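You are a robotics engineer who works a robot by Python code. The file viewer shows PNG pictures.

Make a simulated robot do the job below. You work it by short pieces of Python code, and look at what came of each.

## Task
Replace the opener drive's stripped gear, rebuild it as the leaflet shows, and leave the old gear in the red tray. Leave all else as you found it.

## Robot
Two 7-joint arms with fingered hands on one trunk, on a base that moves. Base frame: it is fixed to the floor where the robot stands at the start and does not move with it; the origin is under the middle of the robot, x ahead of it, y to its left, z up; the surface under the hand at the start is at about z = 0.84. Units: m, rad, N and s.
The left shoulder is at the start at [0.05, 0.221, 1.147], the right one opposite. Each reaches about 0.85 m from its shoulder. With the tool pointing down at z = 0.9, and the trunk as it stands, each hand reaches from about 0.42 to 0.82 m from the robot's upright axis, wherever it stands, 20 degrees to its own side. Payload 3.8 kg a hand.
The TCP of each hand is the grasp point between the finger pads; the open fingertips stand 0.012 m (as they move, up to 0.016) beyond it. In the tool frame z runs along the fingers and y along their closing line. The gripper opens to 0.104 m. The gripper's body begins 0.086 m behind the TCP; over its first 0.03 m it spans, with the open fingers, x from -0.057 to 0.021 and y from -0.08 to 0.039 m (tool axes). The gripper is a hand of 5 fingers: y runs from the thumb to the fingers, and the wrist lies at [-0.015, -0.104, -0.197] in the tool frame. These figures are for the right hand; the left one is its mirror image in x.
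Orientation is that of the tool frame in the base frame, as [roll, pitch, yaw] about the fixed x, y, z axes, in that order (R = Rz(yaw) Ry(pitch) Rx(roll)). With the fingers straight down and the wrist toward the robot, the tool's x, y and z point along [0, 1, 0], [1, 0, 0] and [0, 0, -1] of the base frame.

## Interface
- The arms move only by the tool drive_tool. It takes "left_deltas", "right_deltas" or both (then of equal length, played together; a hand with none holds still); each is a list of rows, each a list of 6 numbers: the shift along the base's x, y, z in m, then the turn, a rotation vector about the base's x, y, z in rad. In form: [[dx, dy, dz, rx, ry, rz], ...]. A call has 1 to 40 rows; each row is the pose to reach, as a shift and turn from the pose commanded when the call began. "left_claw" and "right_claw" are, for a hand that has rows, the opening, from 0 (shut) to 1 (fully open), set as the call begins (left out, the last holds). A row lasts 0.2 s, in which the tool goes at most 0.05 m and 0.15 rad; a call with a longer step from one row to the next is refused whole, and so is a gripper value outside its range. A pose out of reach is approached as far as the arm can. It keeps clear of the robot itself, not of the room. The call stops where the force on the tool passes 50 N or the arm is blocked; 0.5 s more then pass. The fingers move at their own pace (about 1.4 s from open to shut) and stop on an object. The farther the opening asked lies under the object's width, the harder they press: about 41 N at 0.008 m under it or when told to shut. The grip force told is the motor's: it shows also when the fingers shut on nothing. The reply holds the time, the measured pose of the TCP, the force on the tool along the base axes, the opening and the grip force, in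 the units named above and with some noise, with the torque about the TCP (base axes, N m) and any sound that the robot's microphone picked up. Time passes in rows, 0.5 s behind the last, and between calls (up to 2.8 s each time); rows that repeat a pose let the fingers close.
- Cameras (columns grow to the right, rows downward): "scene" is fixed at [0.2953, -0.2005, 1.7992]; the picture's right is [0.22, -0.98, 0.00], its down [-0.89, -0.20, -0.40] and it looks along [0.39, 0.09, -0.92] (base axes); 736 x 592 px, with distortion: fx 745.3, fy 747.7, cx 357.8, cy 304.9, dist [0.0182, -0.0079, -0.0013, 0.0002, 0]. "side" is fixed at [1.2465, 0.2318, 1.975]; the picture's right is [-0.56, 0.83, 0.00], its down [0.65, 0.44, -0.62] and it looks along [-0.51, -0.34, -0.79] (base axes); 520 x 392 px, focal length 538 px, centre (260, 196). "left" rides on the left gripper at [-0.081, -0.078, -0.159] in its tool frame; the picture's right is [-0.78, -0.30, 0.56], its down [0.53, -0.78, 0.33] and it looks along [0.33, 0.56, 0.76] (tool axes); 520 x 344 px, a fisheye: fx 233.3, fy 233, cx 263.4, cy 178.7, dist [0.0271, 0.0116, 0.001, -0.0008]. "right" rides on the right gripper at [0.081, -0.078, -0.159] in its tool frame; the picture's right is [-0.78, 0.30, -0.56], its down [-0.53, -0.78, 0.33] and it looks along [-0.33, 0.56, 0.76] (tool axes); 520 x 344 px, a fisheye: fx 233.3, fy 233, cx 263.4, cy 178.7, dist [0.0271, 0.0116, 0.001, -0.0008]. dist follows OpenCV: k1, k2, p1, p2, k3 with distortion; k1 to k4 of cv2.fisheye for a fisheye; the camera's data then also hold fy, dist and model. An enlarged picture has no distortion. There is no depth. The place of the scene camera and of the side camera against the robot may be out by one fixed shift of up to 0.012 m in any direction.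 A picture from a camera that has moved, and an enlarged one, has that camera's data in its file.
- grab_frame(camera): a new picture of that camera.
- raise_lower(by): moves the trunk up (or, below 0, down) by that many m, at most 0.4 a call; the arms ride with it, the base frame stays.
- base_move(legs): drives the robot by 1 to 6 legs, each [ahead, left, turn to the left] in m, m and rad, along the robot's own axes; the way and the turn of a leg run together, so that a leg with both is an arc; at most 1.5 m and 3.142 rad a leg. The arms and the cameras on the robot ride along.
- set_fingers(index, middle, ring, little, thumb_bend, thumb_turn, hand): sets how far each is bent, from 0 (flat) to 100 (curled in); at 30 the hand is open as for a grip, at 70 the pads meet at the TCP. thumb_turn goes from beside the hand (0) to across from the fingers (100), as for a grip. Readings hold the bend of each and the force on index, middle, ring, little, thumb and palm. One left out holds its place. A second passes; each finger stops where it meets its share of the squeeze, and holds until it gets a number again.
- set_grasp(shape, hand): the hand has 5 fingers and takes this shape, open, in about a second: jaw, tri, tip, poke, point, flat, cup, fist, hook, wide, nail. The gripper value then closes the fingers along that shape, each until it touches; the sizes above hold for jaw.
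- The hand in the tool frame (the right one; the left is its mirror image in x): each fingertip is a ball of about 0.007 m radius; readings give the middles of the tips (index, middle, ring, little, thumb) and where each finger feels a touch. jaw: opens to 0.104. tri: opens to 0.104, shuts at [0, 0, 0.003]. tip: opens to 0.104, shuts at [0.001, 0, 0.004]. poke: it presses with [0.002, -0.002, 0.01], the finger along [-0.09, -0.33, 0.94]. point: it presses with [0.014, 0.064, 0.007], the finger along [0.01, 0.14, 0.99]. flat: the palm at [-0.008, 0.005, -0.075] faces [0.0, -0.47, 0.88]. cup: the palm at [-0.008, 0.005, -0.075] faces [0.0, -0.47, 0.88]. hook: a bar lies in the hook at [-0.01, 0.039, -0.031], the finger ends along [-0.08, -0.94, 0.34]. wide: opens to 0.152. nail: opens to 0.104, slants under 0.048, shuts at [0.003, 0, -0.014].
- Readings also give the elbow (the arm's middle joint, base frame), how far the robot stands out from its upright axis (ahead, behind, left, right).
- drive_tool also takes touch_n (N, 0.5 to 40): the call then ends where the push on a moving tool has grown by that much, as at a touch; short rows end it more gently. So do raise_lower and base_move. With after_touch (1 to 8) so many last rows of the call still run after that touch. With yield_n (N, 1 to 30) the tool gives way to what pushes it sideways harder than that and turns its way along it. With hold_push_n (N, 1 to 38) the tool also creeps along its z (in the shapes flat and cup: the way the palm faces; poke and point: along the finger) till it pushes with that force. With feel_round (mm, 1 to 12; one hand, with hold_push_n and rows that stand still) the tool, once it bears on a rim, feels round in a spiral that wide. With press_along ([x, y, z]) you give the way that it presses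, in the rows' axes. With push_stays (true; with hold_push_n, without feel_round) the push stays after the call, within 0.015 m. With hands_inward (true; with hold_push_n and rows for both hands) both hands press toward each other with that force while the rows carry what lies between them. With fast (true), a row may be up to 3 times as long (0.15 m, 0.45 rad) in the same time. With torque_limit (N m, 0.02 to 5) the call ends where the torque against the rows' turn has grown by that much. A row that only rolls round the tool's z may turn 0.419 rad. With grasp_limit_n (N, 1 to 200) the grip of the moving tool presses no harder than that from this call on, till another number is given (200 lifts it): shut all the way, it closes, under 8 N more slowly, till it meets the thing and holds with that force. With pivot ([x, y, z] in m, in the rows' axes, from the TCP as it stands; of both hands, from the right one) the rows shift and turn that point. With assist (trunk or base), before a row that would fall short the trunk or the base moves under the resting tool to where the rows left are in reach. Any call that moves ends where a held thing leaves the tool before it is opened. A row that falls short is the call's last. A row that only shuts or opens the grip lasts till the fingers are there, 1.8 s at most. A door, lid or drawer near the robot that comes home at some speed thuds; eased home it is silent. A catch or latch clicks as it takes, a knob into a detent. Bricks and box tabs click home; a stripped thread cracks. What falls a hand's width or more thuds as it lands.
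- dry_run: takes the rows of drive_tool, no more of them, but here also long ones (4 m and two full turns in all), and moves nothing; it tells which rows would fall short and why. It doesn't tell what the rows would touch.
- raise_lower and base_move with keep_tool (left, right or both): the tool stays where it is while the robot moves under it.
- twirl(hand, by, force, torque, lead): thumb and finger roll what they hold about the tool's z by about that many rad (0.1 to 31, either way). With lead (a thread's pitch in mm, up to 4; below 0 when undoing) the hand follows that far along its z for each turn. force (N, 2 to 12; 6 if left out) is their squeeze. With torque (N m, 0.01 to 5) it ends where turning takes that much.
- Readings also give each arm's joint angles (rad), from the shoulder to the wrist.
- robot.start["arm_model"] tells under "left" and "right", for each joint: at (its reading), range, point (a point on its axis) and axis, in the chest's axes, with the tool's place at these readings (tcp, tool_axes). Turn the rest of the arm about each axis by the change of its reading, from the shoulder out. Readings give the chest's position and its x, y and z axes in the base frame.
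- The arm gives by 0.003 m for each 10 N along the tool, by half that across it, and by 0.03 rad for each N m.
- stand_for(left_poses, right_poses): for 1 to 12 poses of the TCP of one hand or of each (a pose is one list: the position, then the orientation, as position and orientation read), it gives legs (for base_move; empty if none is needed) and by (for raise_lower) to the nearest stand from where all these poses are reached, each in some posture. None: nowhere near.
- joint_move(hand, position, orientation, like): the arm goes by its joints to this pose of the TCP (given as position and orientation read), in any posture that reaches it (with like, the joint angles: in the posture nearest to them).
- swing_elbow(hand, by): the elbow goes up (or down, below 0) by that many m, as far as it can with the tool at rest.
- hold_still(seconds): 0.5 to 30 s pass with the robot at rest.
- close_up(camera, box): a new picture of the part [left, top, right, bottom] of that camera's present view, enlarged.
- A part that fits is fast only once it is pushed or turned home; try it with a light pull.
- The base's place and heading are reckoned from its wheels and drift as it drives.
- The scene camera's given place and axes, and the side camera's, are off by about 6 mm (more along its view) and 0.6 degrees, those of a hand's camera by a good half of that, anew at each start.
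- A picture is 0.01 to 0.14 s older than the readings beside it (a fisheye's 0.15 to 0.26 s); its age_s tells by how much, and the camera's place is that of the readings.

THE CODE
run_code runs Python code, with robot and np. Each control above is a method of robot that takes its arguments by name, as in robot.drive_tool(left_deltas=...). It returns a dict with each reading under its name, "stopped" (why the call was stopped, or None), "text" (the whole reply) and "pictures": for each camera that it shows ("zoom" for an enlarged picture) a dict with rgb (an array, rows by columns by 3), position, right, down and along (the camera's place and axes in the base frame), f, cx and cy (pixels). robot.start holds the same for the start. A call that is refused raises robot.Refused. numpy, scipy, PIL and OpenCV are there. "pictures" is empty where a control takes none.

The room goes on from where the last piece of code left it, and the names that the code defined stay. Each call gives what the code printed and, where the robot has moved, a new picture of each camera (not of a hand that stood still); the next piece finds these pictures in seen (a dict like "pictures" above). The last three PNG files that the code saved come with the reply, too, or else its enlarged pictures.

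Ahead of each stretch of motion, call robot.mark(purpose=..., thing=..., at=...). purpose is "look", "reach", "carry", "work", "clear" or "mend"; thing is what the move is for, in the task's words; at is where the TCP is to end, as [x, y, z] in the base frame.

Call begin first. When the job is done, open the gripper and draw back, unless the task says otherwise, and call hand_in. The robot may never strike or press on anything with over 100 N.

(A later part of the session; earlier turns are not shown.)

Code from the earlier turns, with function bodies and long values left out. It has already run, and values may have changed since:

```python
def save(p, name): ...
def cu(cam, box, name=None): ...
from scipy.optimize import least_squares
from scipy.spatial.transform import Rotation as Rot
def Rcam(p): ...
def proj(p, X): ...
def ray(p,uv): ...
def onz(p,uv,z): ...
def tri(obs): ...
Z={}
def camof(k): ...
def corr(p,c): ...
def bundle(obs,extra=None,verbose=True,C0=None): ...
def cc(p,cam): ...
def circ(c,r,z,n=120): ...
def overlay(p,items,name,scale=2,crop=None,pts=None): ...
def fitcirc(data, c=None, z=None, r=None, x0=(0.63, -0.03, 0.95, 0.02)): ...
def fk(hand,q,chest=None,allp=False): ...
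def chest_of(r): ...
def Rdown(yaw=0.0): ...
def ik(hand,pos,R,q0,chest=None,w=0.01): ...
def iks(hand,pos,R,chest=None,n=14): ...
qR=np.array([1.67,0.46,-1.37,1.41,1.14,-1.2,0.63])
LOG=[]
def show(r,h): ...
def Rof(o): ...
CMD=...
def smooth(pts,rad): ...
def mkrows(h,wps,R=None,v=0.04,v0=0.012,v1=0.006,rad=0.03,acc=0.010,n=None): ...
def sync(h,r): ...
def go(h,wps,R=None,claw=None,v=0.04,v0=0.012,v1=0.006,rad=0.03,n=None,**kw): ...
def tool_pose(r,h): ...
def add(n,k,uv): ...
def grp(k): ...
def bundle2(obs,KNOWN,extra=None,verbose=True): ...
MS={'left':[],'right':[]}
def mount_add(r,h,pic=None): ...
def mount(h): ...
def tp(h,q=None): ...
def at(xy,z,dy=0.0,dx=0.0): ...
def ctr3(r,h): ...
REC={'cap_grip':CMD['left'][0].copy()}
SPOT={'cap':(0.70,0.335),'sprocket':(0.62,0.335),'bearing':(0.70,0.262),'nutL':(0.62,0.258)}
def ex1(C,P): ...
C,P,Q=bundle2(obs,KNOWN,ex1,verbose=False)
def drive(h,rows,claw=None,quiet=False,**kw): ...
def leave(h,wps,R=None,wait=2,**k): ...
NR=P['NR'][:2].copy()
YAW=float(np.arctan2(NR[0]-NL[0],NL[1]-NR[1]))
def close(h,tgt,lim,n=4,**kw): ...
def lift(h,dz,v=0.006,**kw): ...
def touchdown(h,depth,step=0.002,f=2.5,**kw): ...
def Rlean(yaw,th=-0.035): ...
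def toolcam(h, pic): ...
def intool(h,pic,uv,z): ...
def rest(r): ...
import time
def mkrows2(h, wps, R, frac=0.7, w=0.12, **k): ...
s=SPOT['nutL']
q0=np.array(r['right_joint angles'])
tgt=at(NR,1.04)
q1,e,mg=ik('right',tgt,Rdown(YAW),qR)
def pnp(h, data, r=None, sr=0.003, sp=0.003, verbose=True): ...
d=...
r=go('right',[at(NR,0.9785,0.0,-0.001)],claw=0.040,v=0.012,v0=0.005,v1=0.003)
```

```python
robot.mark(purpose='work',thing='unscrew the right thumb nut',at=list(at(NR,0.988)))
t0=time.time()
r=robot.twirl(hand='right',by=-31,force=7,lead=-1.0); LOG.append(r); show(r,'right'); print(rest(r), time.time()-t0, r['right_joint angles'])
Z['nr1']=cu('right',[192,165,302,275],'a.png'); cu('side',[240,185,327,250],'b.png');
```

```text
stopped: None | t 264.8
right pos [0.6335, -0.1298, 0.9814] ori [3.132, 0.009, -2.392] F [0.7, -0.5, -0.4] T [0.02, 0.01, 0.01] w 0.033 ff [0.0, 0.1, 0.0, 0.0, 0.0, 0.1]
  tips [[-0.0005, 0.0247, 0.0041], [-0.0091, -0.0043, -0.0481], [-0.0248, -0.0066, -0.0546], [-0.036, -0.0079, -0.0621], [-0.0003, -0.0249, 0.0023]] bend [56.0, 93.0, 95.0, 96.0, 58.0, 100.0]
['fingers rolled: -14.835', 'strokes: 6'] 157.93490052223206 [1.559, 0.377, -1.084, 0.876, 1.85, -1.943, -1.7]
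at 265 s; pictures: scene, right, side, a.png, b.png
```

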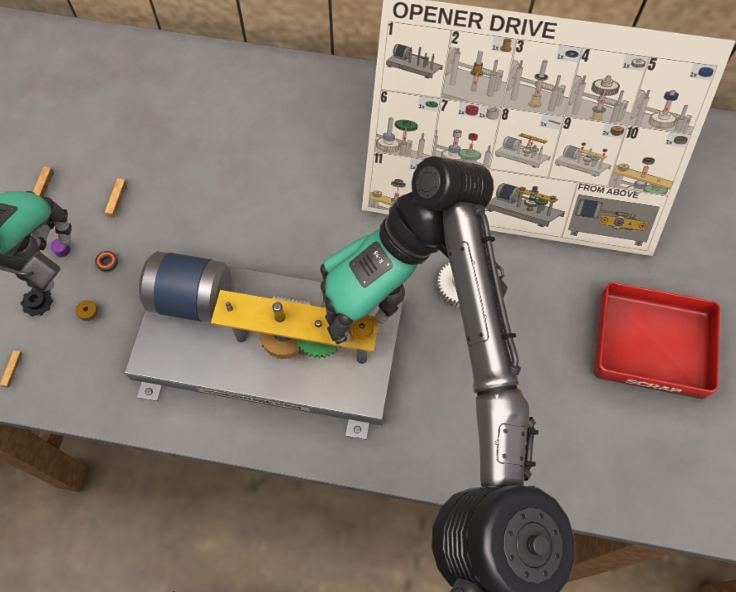

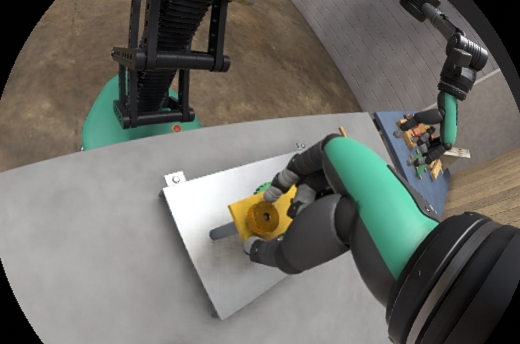

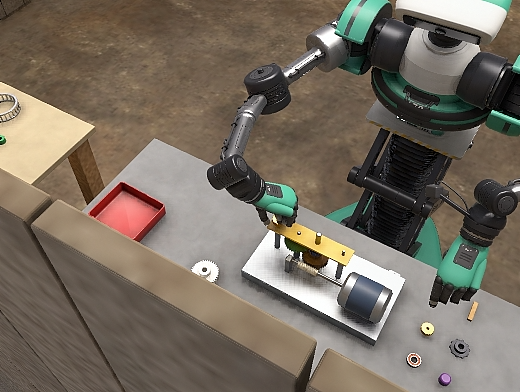

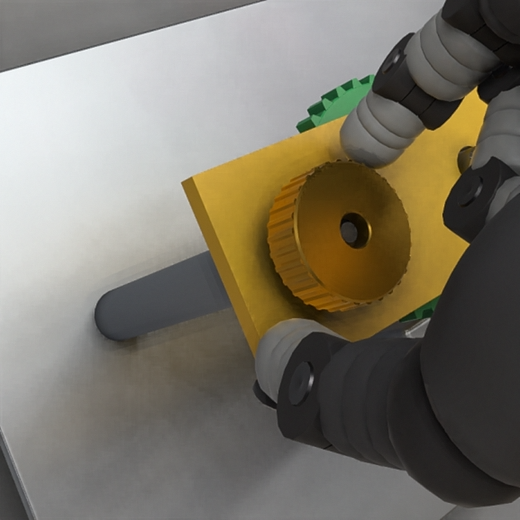

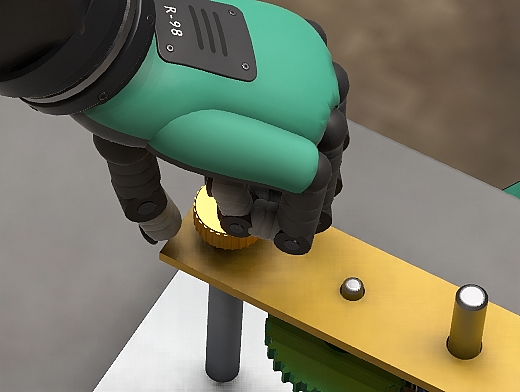

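```python
t0=time.time()
r=robot.twirl(hand='right',by=-16,force=7,lead=-1.0); LOG.append(r); show(r,'right'); print(rest(r), time.time()-t0, r['right_joint angles'])
Z['nr2']=cu('right',[192,165,302,275],'a.png'); cu('side',[240,185,327,250],'b.png');
```

```text
stopped: it has come off its thread and is still held | t 322.8
right pos [0.6331, -0.1286, 0.9915] ori [3.116, 0.009, -2.388] F [0.5, 0.8, -1.4] T [0.02, 0.0, -0.02] w 0.0194 ff [6.4, 0.0, 0.0, 0.0, 6.5, 0.1]
  tips [[0.0001, 0.0173, 0.0039], [-0.0076, -0.0016, -0.0584], [-0.0251, -0.003, -0.0668], [-0.0375, -0.0058, -0.0699], [0.001, -0.0195, 0.0025]] bend [61.0, 100.0, 100.0, 100.0, 62.0, 100.0]
['fingers rolled: -12.566', 'strokes: 5', 'stopped: it has come off its thread and is still held'] 77.72460794448853 [1.564, 0.365, -1.049, 0.866, 1.841, -1.972, -1.691]
at 323 s; pictures: scene, right, side, a.png, b.png
```

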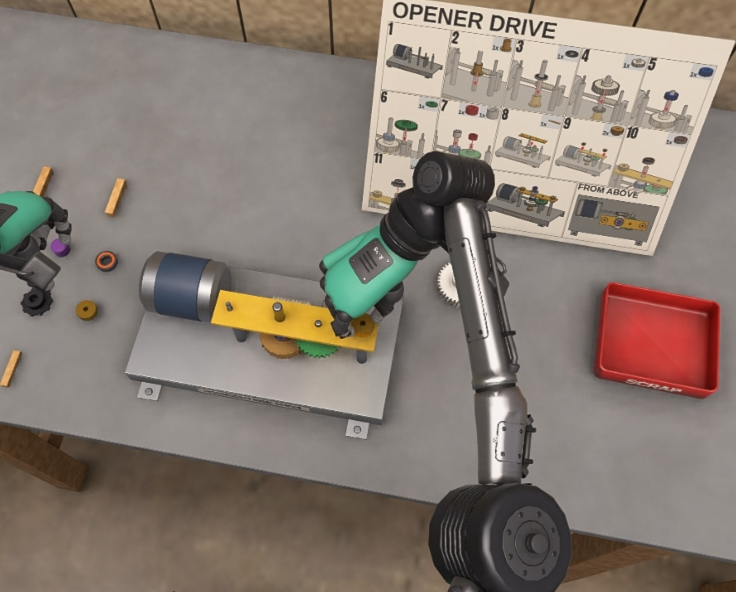

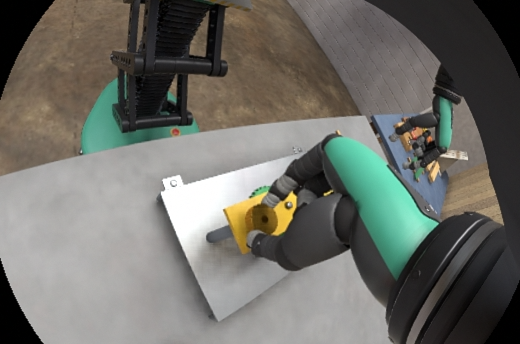

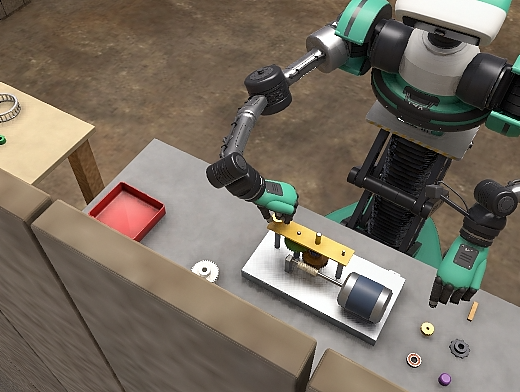

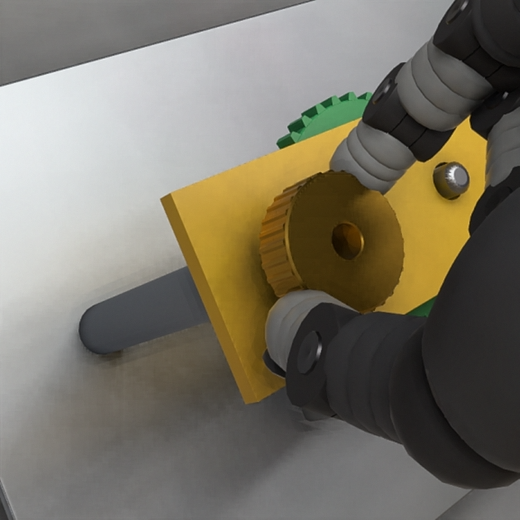

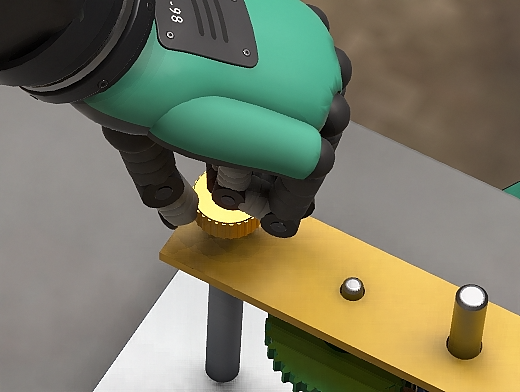

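```python
sync('right',r); CH=chest_of(r)
SPOT.update({'silver':(0.62,-0.24),'red':(0.62,-0.305),'nutR':(0.63,-0.37),'blue':(0.695,-0.262),'green':(0.715,-0.35)})
for k in ['silver','red','nutR','blue','green']:
    for y in (YAW,0.5):
        q,e,mg=ik('right',at(SPOT[k],0.855),Rdown(y),qR); print(k,y,q,round(mg,2))
s=SPOT['nutR']
rows=mkrows2('right',[CMD['right'][0]+[0,0,0.028],at((0.63,-0.26),1.0),at(s,0.95),at(s,0.864)],Rdown(YAW),frac=0.8,w=0.13,rad=[0.015,0.06,0.05],v=0.03,v0=0.01,v1=0.006)
print(len(rows)); print(np.array(rows)[:8]); print(robot.dry_run(right_deltas=rows)['text'])
```

```text
silver 0.046934034065250506 [ 1.0999  1.1084 -1.1258  1.9465  0.8155 -1.095   0.8502] 0.57
silver 0.5 [ 0.9952  1.1193 -0.9731  1.8398  1.1769 -0.9418  0.1561] 0.67
red 0.046934034065250506 [ 0.9821  1.2289 -0.993   1.8975  0.9261 -0.9934  0.682 ] 0.62
red 0.5 [ 0.8714  1.2041 -0.8243  1.7622  1.3302 -0.9167 -0.063 ] 0.75
nutR 0.046934034065250506 [ 0.8982  1.2834 -0.8827  1.7645  1.0707 -0.9113  0.4659] 0.75
nutR 0.5 [ 0.7568  1.1944 -0.6379  1.5978  1.4509 -0.9648 -0.3115] 0.92
blue 0.046934034065250506 [ 1.178   0.9401 -1.1142  1.6046  0.8972 -1.0453  0.6386] 0.91
blue 0.5 [ 1.1121  0.9193 -0.9763  1.4707  1.2596 -0.9788 -0.0803] 1.03
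green 0.046934034065250506 [ 1.135   0.9807 -1.0006  1.4041  1.0487 -0.9698  0.344 ] 1.04
green 0.5 [ 1.092   0.904  -0.8371  1.2103  1.3895 -1.0296 -0.4079] 0.98
28
[[ 0.      0.      0.0059 -0.0004  0.0004 -0.038 ]
 [-0.     -0.      0.014  -0.0013  0.0011 -0.1139]
 [-0.0001 -0.0035  0.0235 -0.0026  0.0023 -0.2277]
 [-0.0004 -0.0155  0.0257 -0.0038  0.0034 -0.3416]
 [-0.0007 -0.0295  0.0236 -0.0051  0.0045 -0.4555]
 [-0.001  -0.0436  0.0215 -0.0064  0.0056 -0.5694]
 [-0.0014 -0.0577  0.0194 -0.0077  0.0068 -0.6832]
 [-0.0017 -0.0717  0.0174 -0.0089  0.0079 -0.7971]]
every row is in reach
right fingertips at the last pose, as now bent (base frame): [[0.646, -0.369, 0.859], [0.627, -0.377, 0.922], [0.626, -0.395, 0.929], [0.625, -0.407, 0.933], [0.61, -0.369, 0.86]]
at 323 s; pictures: scene, side
```

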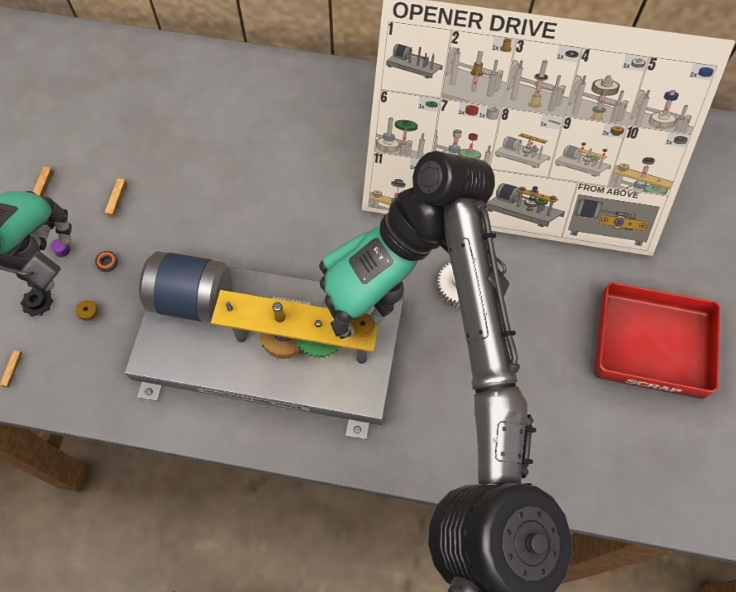

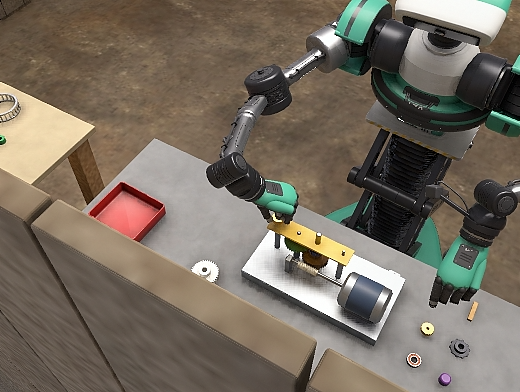

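```python
robot.mark(purpose='carry',thing='right thumb nut to the table',at=list(at(s,0.856)))
rows=[[0,0,0.003,0,0,0],[0,0,0.007,0,0,0]]+[r_ for r_ in rows[1:]]
rows[2]=[0,0,0.013,0,0,-0.04]; rows.insert(3,[0,0,0.020,-0.0013,0.0011,-0.12])
r=drive('right',rows,quiet=True); print(r['stopped'])
r=touchdown('right',0.016)
print(tp('right')[0])
Z['nr3']=cu('right',[192,165,302,275],'a.png'); Z['sc15']=cu('scene',[270,275,392,373],'b.png');
```

```text
None
stopped: stopped in row 8 (right hand): the force on the tool changed by as much as was asked; the commanded pose now lies on the row's line, as far along as the tool got | t 331.3
right pos [0.6286, -0.37, 0.8526] ori [3.141, 0.0, 1.621] F [-0.2, 0.7, 0.5] T [0.04, -0.03, 0.01] w 0.0277 ff [28.6, 0.1, 0.0, 0.1, 28.8, 0.0]
  tips [[-0.0008, 0.025, 0.0032], [-0.0078, -0.0022, -0.0581], [-0.025, -0.0038, -0.0644], [-0.0375, -0.0058, -0.0699], [-0.001, -0.0089, 0.0016]] bend [56.0, 100.0, 100.0, 100.0, 65.0, 100.0]
  cmd [ 0.63   -0.37    0.8526] q [1.051, 1.314, -1.073, 1.768, 1.091, -0.866, 0.496] touch [[-0.0009, 0.0223, 0.0025], None, None, None, [-0.0005, -0.004, 0.0006]] meanF None grip 41.3
[ 0.6309 -0.3708  0.8528]
at 331 s; pictures: scene, right, side, a.png, b.png
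```

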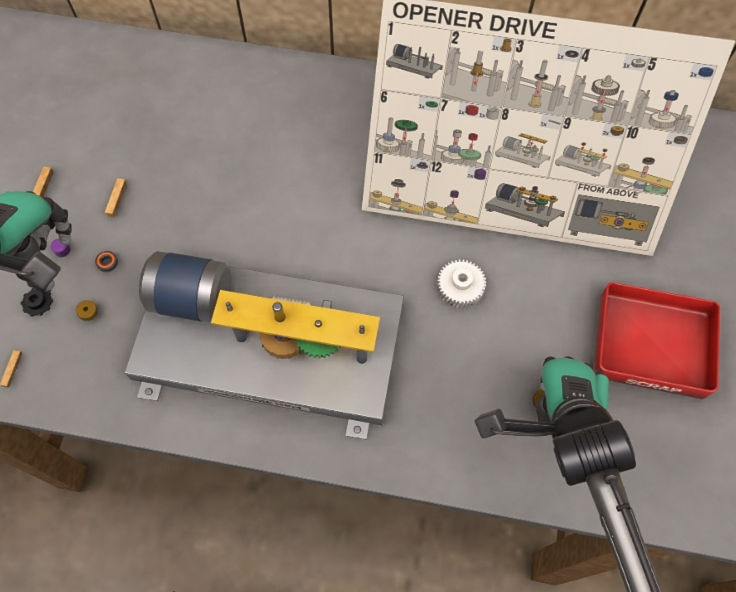

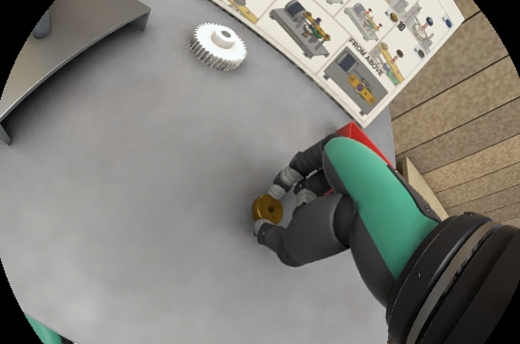

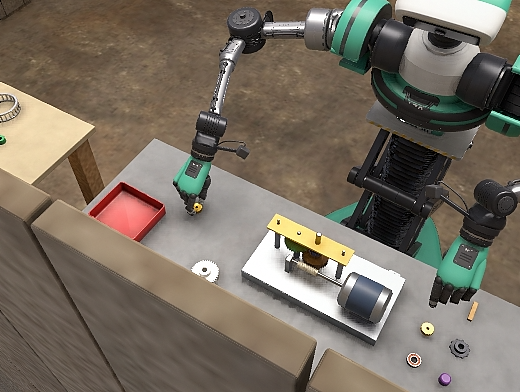

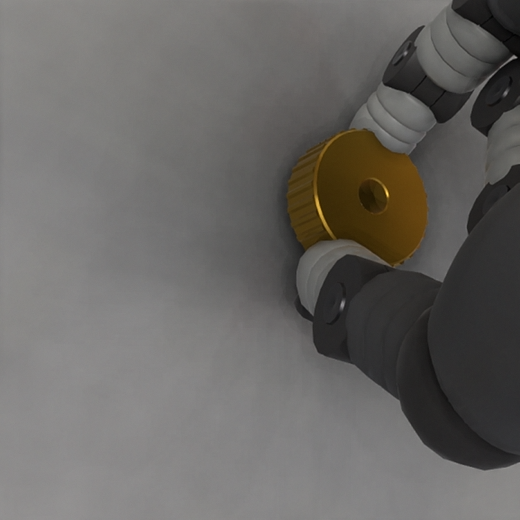

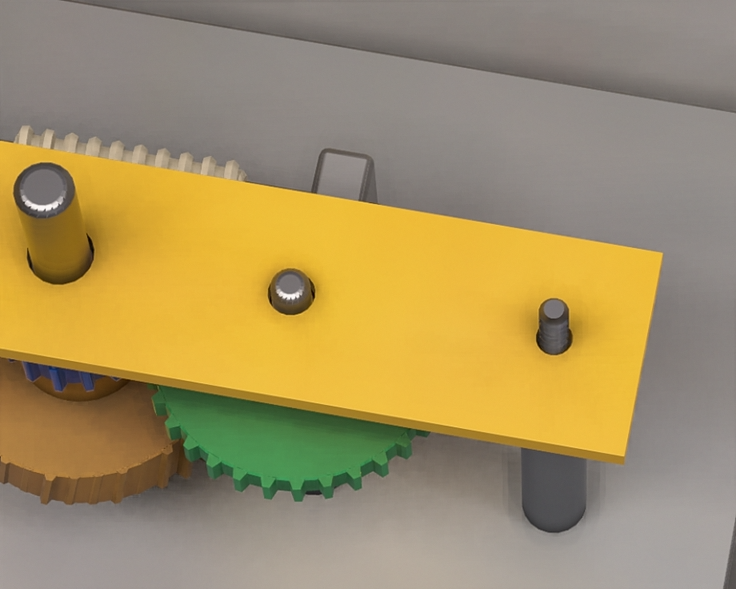

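```python
REC['nutR_park']=CMD['right'][0].copy()
pp=np.array([0.6246,0.0341,0.9833]); RR=Rof([3.133,0.007,1.623])
tl=toolcam('left',Z['nl2']); tr=dict(cc(Z['r11'],'right'))
tr['position']=RR.T@(tr['position']-pp)
for x in('right','down','along'): tr[x]=RR.T@tr[x]
for n,a,b in [('mid DIP',(90,203),(55,105)),('idx DIP',(160,77),(199,158)),('idx PIP',(93,12),(211,89)),('thumb IP',(254,397),(3,250))]:
    print(n,*tri([(tl,a),(tr,b)]))
cu('side',[420,225,507,320],'a.png'); cu('side',[160,150,240,225],'b.png'); cu('left',[185,135,275,245],'c.png');
```

```text
mid DIP [ 0.0034  0.0048 -0.0288] [0.9, 0.9]
idx DIP [-0.0049  0.0372 -0.0028] [0.5, 0.5]
idx PIP [-0.0038  0.048  -0.0203] [0.9, 0.9]
thumb IP [-0.0087 -0.0341 -0.0159] [1.5, 1.5]
at 331 s; pictures: a.png, b.png, c.png
```

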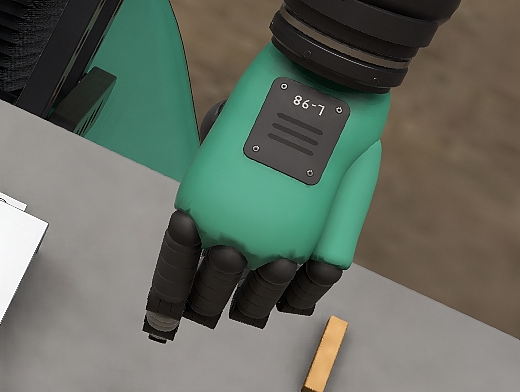

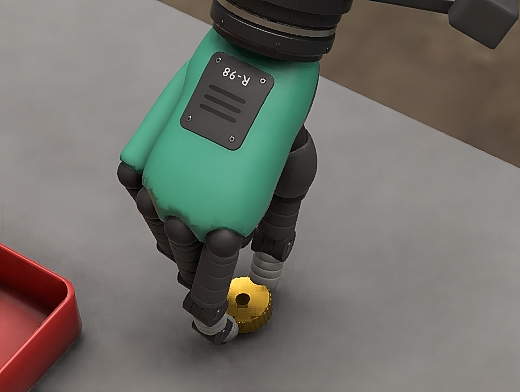

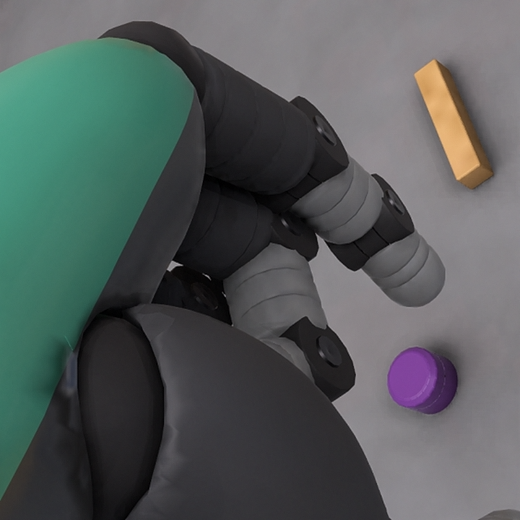

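```python
def drive2(rl,rr,cl=None,cr=None,**kw):
    n=max(len(rl),len(rr)); rl=rl+[rl[-1]]*(n-len(rl)); rr=rr+[rr[-1]]*(n-len(rr))
    a=dict(left_deltas=rl,right_deltas=rr)
    if cl is not None: a['left_claw']=cl/0.104
    if cr is not None: a['right_claw']=cr/0.104
    r=robot.drive_tool(**a,**kw); LOG.append(r)
    for h,rows in (('left',rl),('right',rr)):
        if r['stopped']: sync(h,r)
        else: CMD[h]=[CMD[h][0]+np.array(rows[-1][:3]),Rot.from_rotvec(rows[-1][3:]).as_matrix()@CMD[h][1]]
        show(r,h); print('  cmd',CMD[h][0],r[h+'_joint angles'])
    print(rest(r)); return r
ey=np.array([np.cos(YAW),np.sin(YAW),0]); ex=np.array([-np.sin(YAW),np.cos(YAW),0])
PC=np.mean([P[n] for n in('PFL','PNL','PFR','PNR')],0); print(PC)
robot.mark(purpose='reach',thing='yellow top plate',at=list(at(PC,0.9645,0,0.001)))
r=robot.set_grasp(shape='jaw',hand='left'); LOG.append(r)
s=SPOT['nutR']
rr=leave('right',[at(s,0.95),at((0.63,-0.31),1.02)],R=Rdown(0.3),rad=0.05,v0=0.008,wait=3)
rl=mkrows('left',[at((0.625,0.10),1.035),at(PC,1.03,0,0.001),at(PC,0.976,0,0.001)],Rlean(YAW,-0.02),rad=[0.05,0.03],v1=0.003)
print(len(rl),len(rr))
r=drive2(rl,rr,cl=0.060,cr=0.05)
Z['pl0']=cu('left',[225,150,365,290],'a.png'); Z['sc16']=cu('scene',[480,340,602,438],'b.png'); cu('side',[270,185,370,260],'c.png');
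```

```text
[ 0.628  -0.047   0.9643]
11 11
stopped: None | t 335.3
left pos [0.6313, -0.0445, 0.9747] ori [3.123, 0.001, 1.623] F [-0.2, 0.4, -0.4] T [0.01, 0.03, 0.01] w 0.0599 ff [0.0, 0.1, 0.0, 0.0, 0.0, 0.1]
  tips [[-0.0061, 0.0371, 0.0039], [0.0115, 0.0364, 0.004], [0.0261, 0.038, 0.0001], [0.0416, 0.0392, -0.0118], [0.0, -0.0381, 0.0028]] bend [47.0, 47.0, 47.0, 47.0, 47.0, 100.0]
  cmd [ 0.6279 -0.046   0.976 ] [2.066, 0.244, -1.895, 1.63, 1.222, -1.239, 1.543]
stopped: None | t 335.3
right pos [0.6296, -0.3103, 1.0214] ori [-3.14, 0.0, 1.872] F [0.2, -0.2, 0.0] T [0.01, 0.0, 0.02] w 0.0504 ff [0.0, 0.1, 0.0, 0.0, 0.0, 0.0]
  tips [[0.0004, 0.0319, 0.0045], [-0.0089, -0.0048, -0.0476], [-0.0257, -0.0066, -0.0559], [-0.0363, -0.0081, -0.0621], [0.0003, -0.0338, 0.0027]] bend [50.0, 93.0, 95.0, 96.0, 50.0, 100.0]
  cmd [ 0.63 -0.31  1.02] [1.316, 1.21, -0.89, 1.794, 1.361, -1.271, 0.222]
[]
at 335 s; pictures: scene, right, left, side, a.png, b.png, c.png
```

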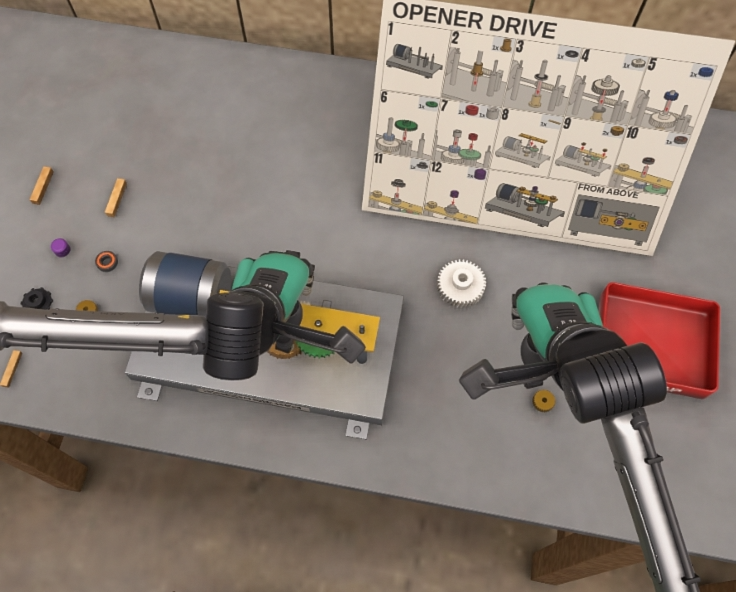

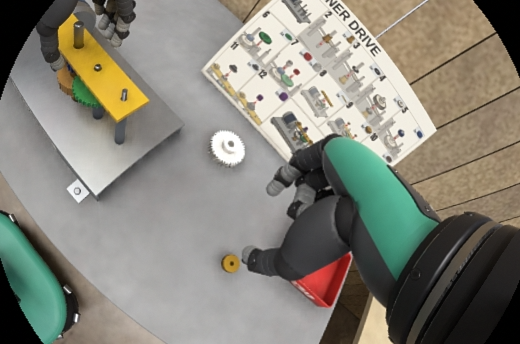

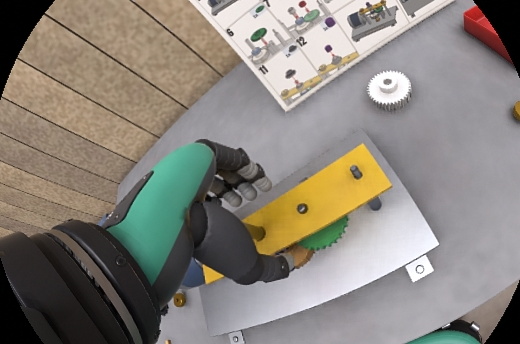

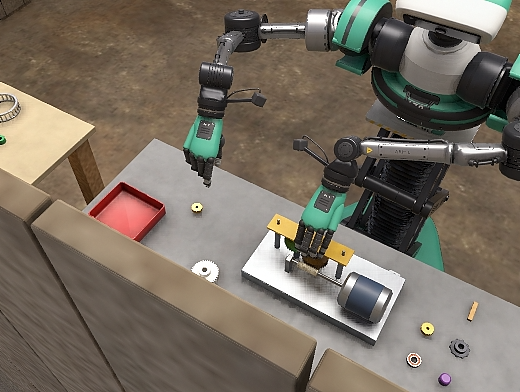

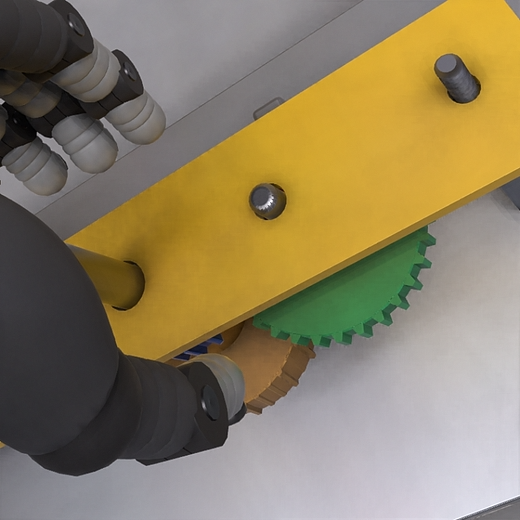

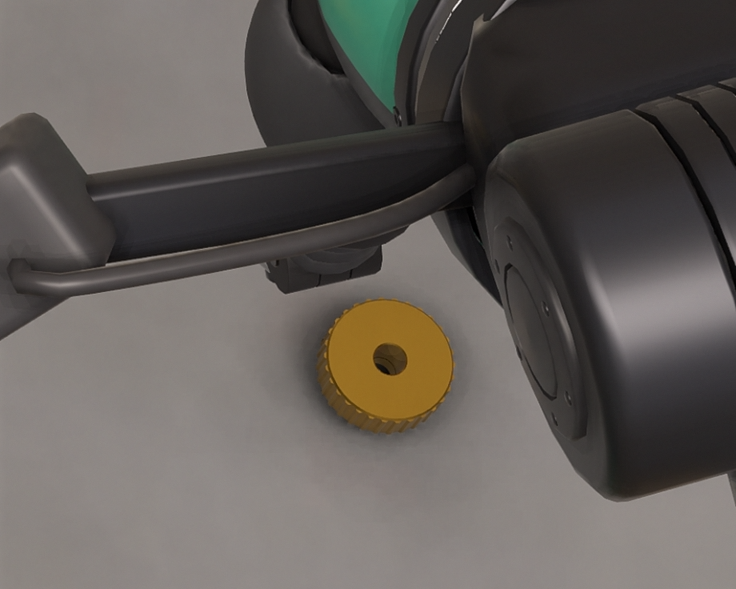

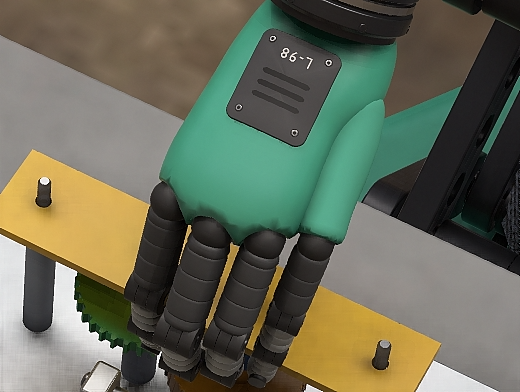

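```python
Z['pl1']=cu('left',[325,115,455,290],'a.png')
print(tp('left')[0])
print({n:np.round(proj(cc(Z['pl1'],'left'),P[n])[0],1).tolist() for n in ['NR','PFR','PNR','BFR','BNR','FR','FRa','FRb']})
```

```text
[ 0.6303 -0.0458  0.9754]
{'NR': [108.4, 157.5], 'PFR': [134.3, 100.8], 'PNR': [210.9, 198.4], 'BFR': [132.4, 63.0], 'BNR': [380.9, 360.8], 'FR': [319.0, 424.1], 'FRa': [301.7, 460.3], 'FRb': [372.5, 435.6]}
at 335 s; pictures: a.png
```

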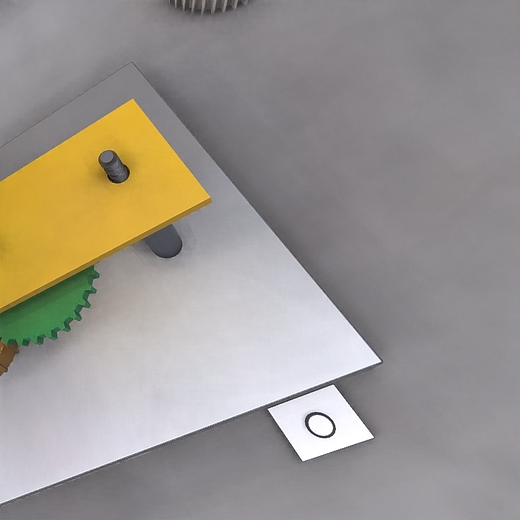

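```python
d=[(Z['pl1'],P[n],uv) for n,uv in dict(NR=(108,157),PFR=(133,99),PNR=(211,198),BFR=(131,62),BNR=(382,361),FR=(320,424),FRa=(303,461),FRb=(374,436)).items()]+[(Z['pl0'],P[n],uv) for n,uv in dict(NR=(447,64),ID=(262,196)).items()]
pp,RR=pnp('left',d)
CMD['left'][0]=np.array([0.6303,-0.0452,0.9758])
tgt=at(PC,0.9648,0.0003,0.001)
rows=mkrows('left',[tgt],v=0.005,v0=0.005,v1=0.003)
r=drive('left',rows,quiet=True)
r=drive('left',[[0]*6]*5,claw=0.0,grasp_limit_n=16)
print(tp('left')[0])
Z['pl2']=cu('left',[225,150,365,290],'a.png'); Z['pl3']=cu('left',[325,115,455,290],'b.png'); cu('right',[30,0,160,130],'c.png');
```

```text
pnp pos [ 0.6308 -0.046   0.974 ] d [ 0.0029 -0.     -0.002  -0.0016  0.0005  0.0027] res [-0.8 -0.4  0.2  0.5 -0.5 -0.5  0.3  0.   0.2 -0.5  0.1  0.4 -0.2 -0.1 -0.1 -0.1  0.3 -0.6  0.5  1.2]
stopped: None | t 338.7
left pos [0.6296, -0.047, 0.9604] ori [3.121, 0.001, 1.623] F [3.2, -1.0, -0.3] T [0.11, -0.18, -0.11] w 0.0316 ff [8.3, 3.7, 3.0, 2.0, 12.8, 0.0]
  tips [[-0.0059, 0.0212, 0.0038], [0.0113, 0.0215, 0.0037], [0.028, 0.0266, 0.0003], [0.0425, 0.0188, -0.0119], [0.0013, -0.0194, 0.0012]] bend [59.0, 59.0, 56.0, 63.0, 58.0, 100.0]
  cmd [ 0.6282 -0.046   0.9648] q [2.084, 0.236, -1.93, 1.648, 1.218, -1.213, 1.578] touch [[-0.0057, 0.0203, -0.0032], [0.0119, 0.0203, -0.0022], [0.028, 0.0206, -0.002], [0.0464, 0.0205, -0.0044], [0.0009, -0.0219, -0.0143]] meanF [1.2, 0.05, 0.03] grip 16.4
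[ 0.6294 -0.0463  0.9606]
at 339 s; pictures: scene, left, side, a.png, b.png, c.png
```

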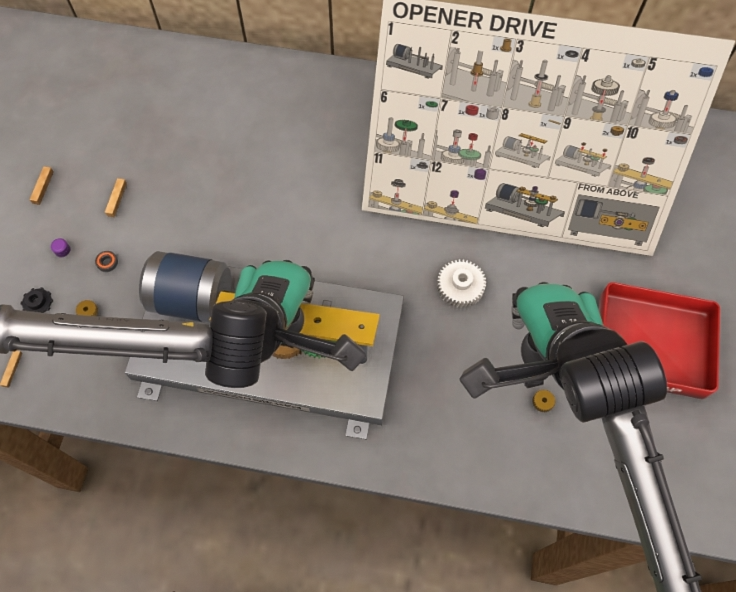

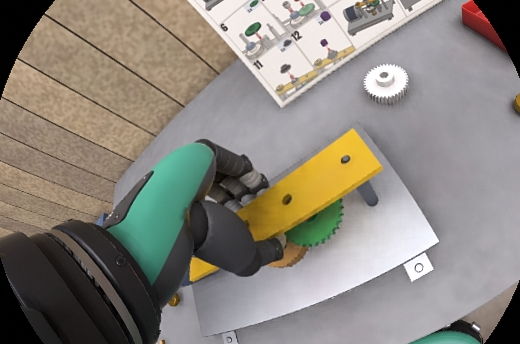

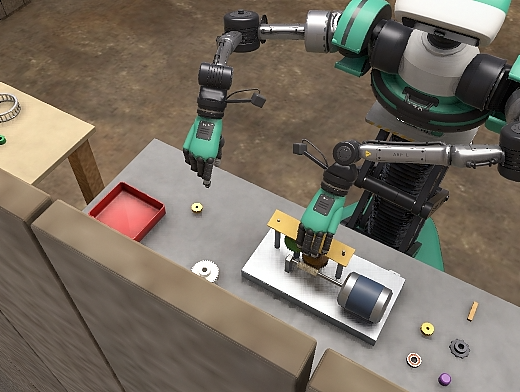

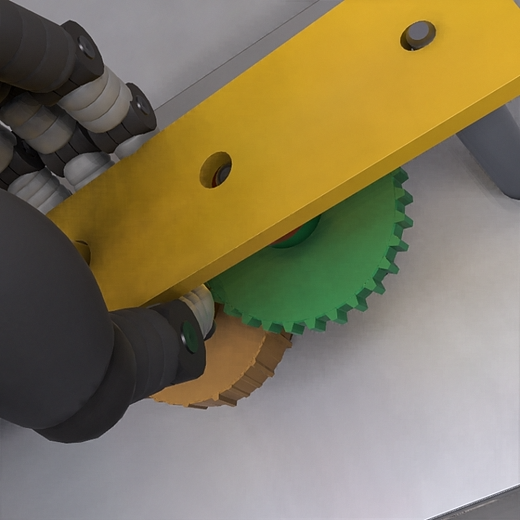

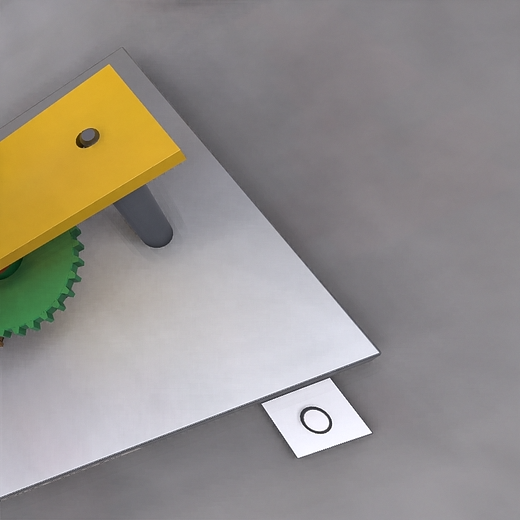

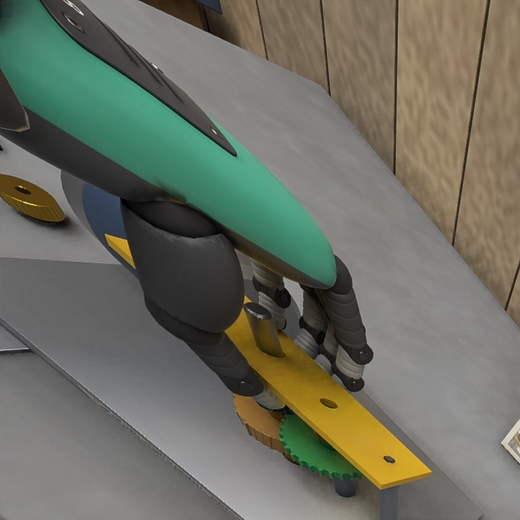

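```python
zp=PC[2]
hs=dict(HM=[onz(cc(Z['sc15'],'scene'),(60.5,253),zp),onz(cc(Z['sc13'],'scene'),(542.5,313.5),zp)],HI=[onz(cc(Z['sc15'],'scene'),(291.5,293.5),zp)],HR=[onz(cc(Z['sc15'],'scene'),(554,338.5),zp)],HL=[onz(cc(Z['r13'],'right'),(230,221),zp)])
for k,v in hs.items(): print(k,v)
print(P['MT'],P['ID'],P['NR'],P['NL'])
Z['sd7']=cu('side',[258,195,368,278],'a.png'); Z['sc17']=cu('scene',[280,270,402,368],'b.png'); Z['r18']=cu('right',[50,10,160,130],'c.png')
```

```text
HM [array([ 0.6273, -0.0279,  0.9643]), array([ 0.6272, -0.0279,  0.9643])]
HI [array([ 0.6293, -0.075 ,  0.9643])]
HR [array([ 0.6318, -0.128 ,  0.9643])]
HL [array([0.626 , 0.0359, 0.9643])]
[ 0.6276 -0.0278  0.9965] [ 0.6297 -0.0749  0.9681] [ 0.6319 -0.1279  0.9795] [0.6243 0.0341 0.9795]
at 339 s; pictures: a.png, b.png, c.png
```

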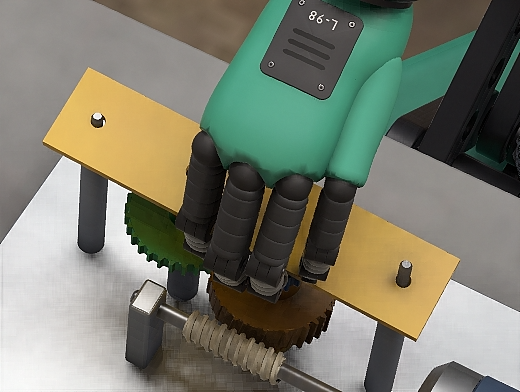

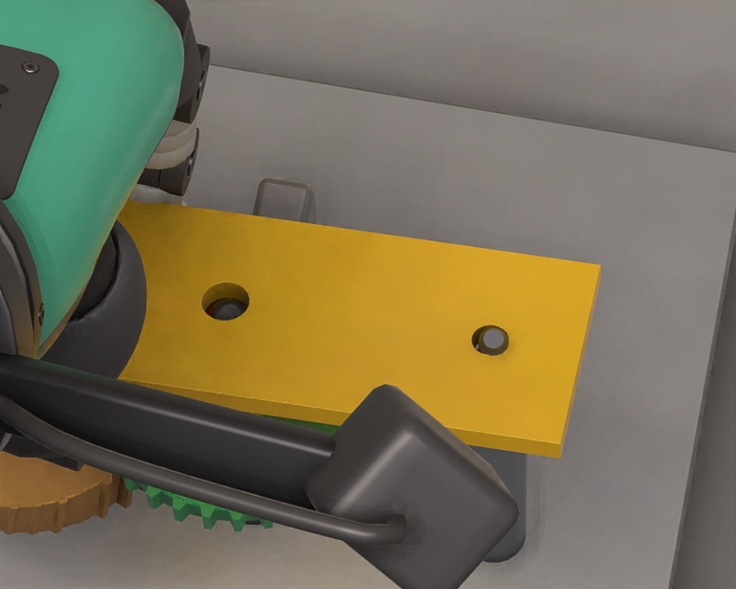

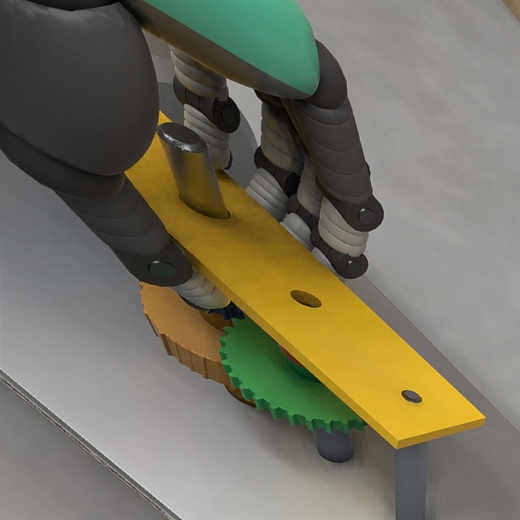

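```python
PM={n:P[n]-PC for n in('PFL','PNL','PFR','PNR')}
off=np.array([-0.0003,-0.0001,0])
for k,n in (('HM','MT'),('HI','ID'),('HR','NR'),('HL','NL')): PM[k]=np.r_[P[n][:2],zp]+off-PC
def fitplate(data,x0=None,verbose=True):
    def res(v):
        Rp=Rot.from_rotvec(v[3:]).as_matrix()
        return np.concatenate([proj(pic,v[:3]+Rp@PM[n])[0]-uv for pic,n,uv in data])
    s=least_squares(res,np.r_[PC,0,0,0] if x0 is None else x0,x_scale=0.001)
    sd=np.sqrt(np.diag(np.linalg.inv(s.jac.T@s.jac)))
    if verbose: print('plate',s.x,'sd',sd,'res',np.round(s.fun,1))
    return s.x
a=cc(Z['sd7'],'side'); b=cc(Z['sc17'],'scene')
v=fitplate([(a,'PNR',(88,68)),(a,'PFR',(43,140)),(a,'PNL',(460,258)),(a,'PFL',(416,338)),(a,'HR',(98,120.5)),(a,'HL',(403.5,280)),(b,'PFR',(600,265)),(b,'PNR',(561,444)),(b,'HI',(226,301.5)),(b,'HR',(490,340))])
Rp=Rot.from_rotvec(v[3:]).as_matrix()
for k in PM: print(k,v[:3]+Rp@PM[k])
```

```text
plate [ 0.6285 -0.0463  0.9717 -0.0753  0.225  -0.0043] sd [0.0002 0.0001 0.0003 0.0043 0.0101 0.002 ] res [ 0.1 -0.7 -0.8  0.8 -0.8 -0.   0.5  0.3 -0.4 -0.1 -0.2 -0.6 -0.1 -0.4 -1.1 -0.   0.2 -0.   0.3  0.5]
PFL [0.645  0.0532 0.9603]
PNL [0.6022 0.0513 0.9704]
PFR [ 0.6547 -0.1442  0.9731]
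PNR [ 0.6121 -0.1456  0.983 ]
HM [ 0.6278 -0.0273  0.9704]
HI [ 0.63   -0.0743  0.9735]
HR [ 0.6324 -0.1271  0.977 ]
HL [0.6243 0.0345 0.9665]
at 339 s; pictures: none, as the robot has not moved
```

```python
d=[(Z['pl3'],P[n],uv) for n,uv in dict(NR=(88,135),BFR=(122,47),BNR=(380,352),FR=(316,420),FRa=(298,458),FRb=(372,433)).items()]
CMD['left'][0]=np.array([0.6295,-0.0466,0.9605]); pnp('left',d)
robot.mark(purpose='mend',thing='let the top plate settle and grip it anew',at=list(at(PC,0.9655,0.0003,0.001)))
dd=at(PC,0.9655,0.0003,0.001)-CMD['left'][0]
rows=[[0]*6,[0]*6]+[[float(x) for x in dd*f]+[0,0,0] for f in (0.4,0.8,1,1)]
r=drive('left',rows,claw=0.056)
print(tp('left')[0])
Z['pl4']=cu('left',[225,150,365,290],'a.png'); Z['pl5']=cu('left',[325,115,455,290],'b.png'); Z['r19']=cu('right',[50,10,160,130],'c.png')
```

```text
pnp pos [ 0.6287 -0.0472  0.9599] d [-0.0008 -0.0006 -0.0006 -0.0005 -0.0004  0.0016] res [-0.1  0.1 -0.4  0.3  0.4  0.4 -0.1  0.1 -0.1  0.3  0.1 -1.1]
stopped: None | t 341.0
left pos [0.6272, -0.0462, 0.9676] ori [3.119, -0.002, 1.619] F [-0.2, -0.5, 0.8] T [0.02, 0.0, 0.01] w 0.057 ff [0.0, 0.1, 0.0, 0.1, 0.0, 0.0]
  tips [[-0.0063, 0.0347, 0.004], [0.011, 0.035, 0.0039], [0.0282, 0.0358, -0.0007], [0.0427, 0.0381, -0.0121], [-0.0005, -0.0351, 0.0032]] bend [48.0, 49.0, 48.0, 48.0, 47.0, 100.0]
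  cmd [ 0.6282 -0.046   0.9655] q [2.094, 0.241, -1.92, 1.651, 1.23, -1.227, 1.567] touch None meanF None grip 0.1
[ 0.6269 -0.0456  0.9688]
at 341 s; pictures: scene, left, side, a.png, b.png, c.png
```

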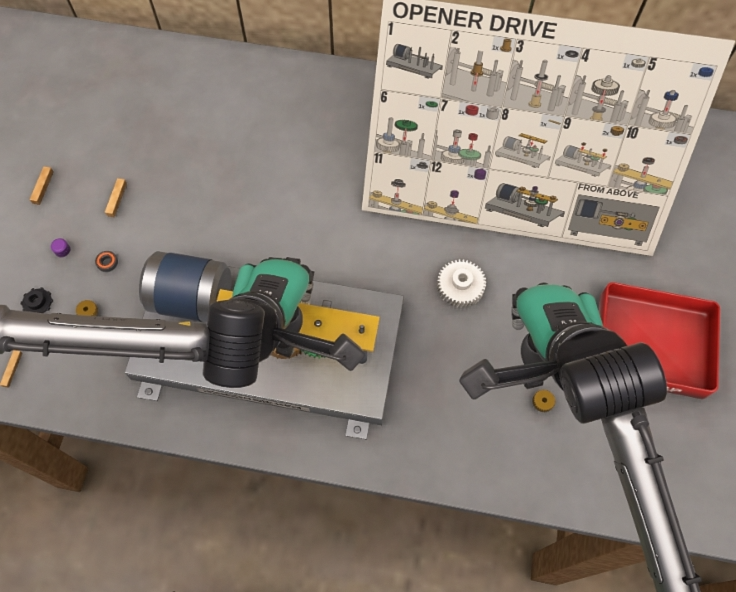

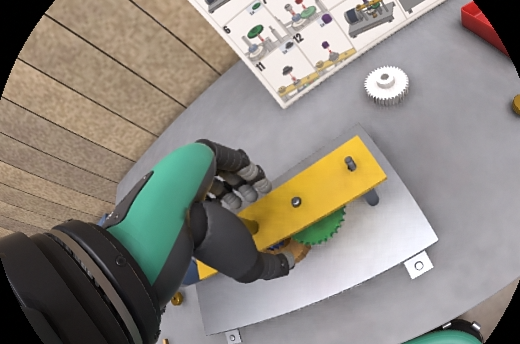

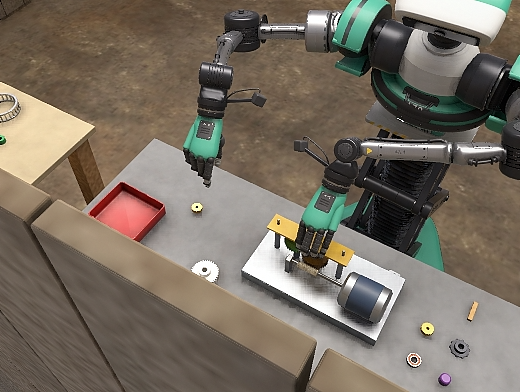

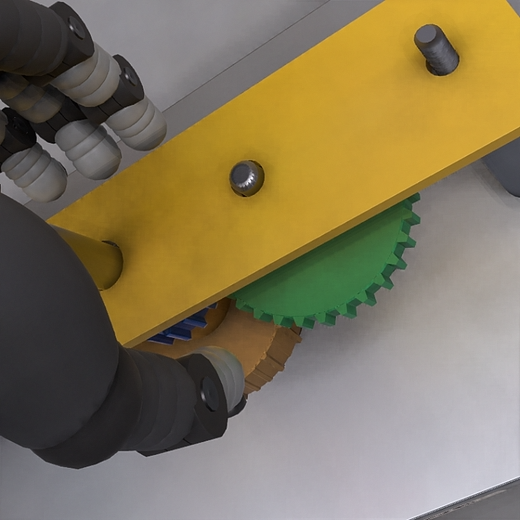

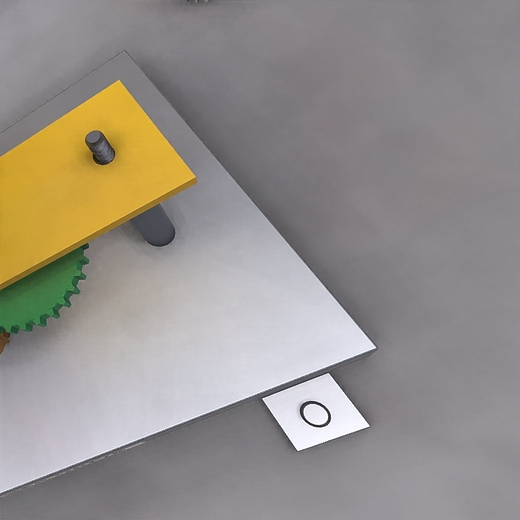

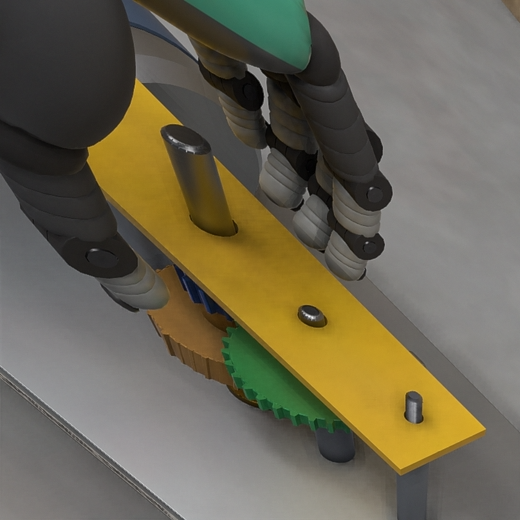

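```python
d=[(Z['pl5'],P[n],uv) for n,uv in dict(NR=(94,138),BFR=(125,50),BNR=(377,348),FR=(315,414),FRa=(298,451),FRb=(369,426)).items()]+[(Z['pl4'],P[n],uv) for n,uv in dict(NR=(426,34),ID=(241,174)).items()]
pp,RR=pnp('left',d)
print([pp+RR@np.array(t) for t in r['left_fingertips']])
a=cc(Z['r19'],'right'); print(proj(a,[P['NR'],P['ID'],P['MT']]))
print(proj(a,[pp+RR@np.array(t) for t in r['left_fingertips']]))
```

```text
pnp pos [ 0.6267 -0.0463  0.9662] d [-0.0015 -0.0003  0.0007  0.001  -0.001   0.002 ] res [-0.7 -1.1 -0.6 -0.2  0.2 -0.2 -0.3  0.2 -0.8  0.6  0.5 -0.5  0.5  0.   0.5  0.9]
[array([ 0.6617, -0.0509,  0.9629]), array([ 0.6612, -0.0336,  0.963 ]), array([ 0.661 , -0.0164,  0.9677]), array([ 0.6624, -0.0018,  0.9791]), array([ 0.5917, -0.0485,  0.9622])]
[[408.9335 395.6378]
 [305.7765 312.3947]
 [178.7412 135.4408]]
[[342.3774 263.821 ]
 [310.8406 231.023 ]
 [277.4611 187.1102]
 [247.061  128.3405]
 [136.479  285.3511]]
at 341 s; pictures: none, as the robot has not moved
```

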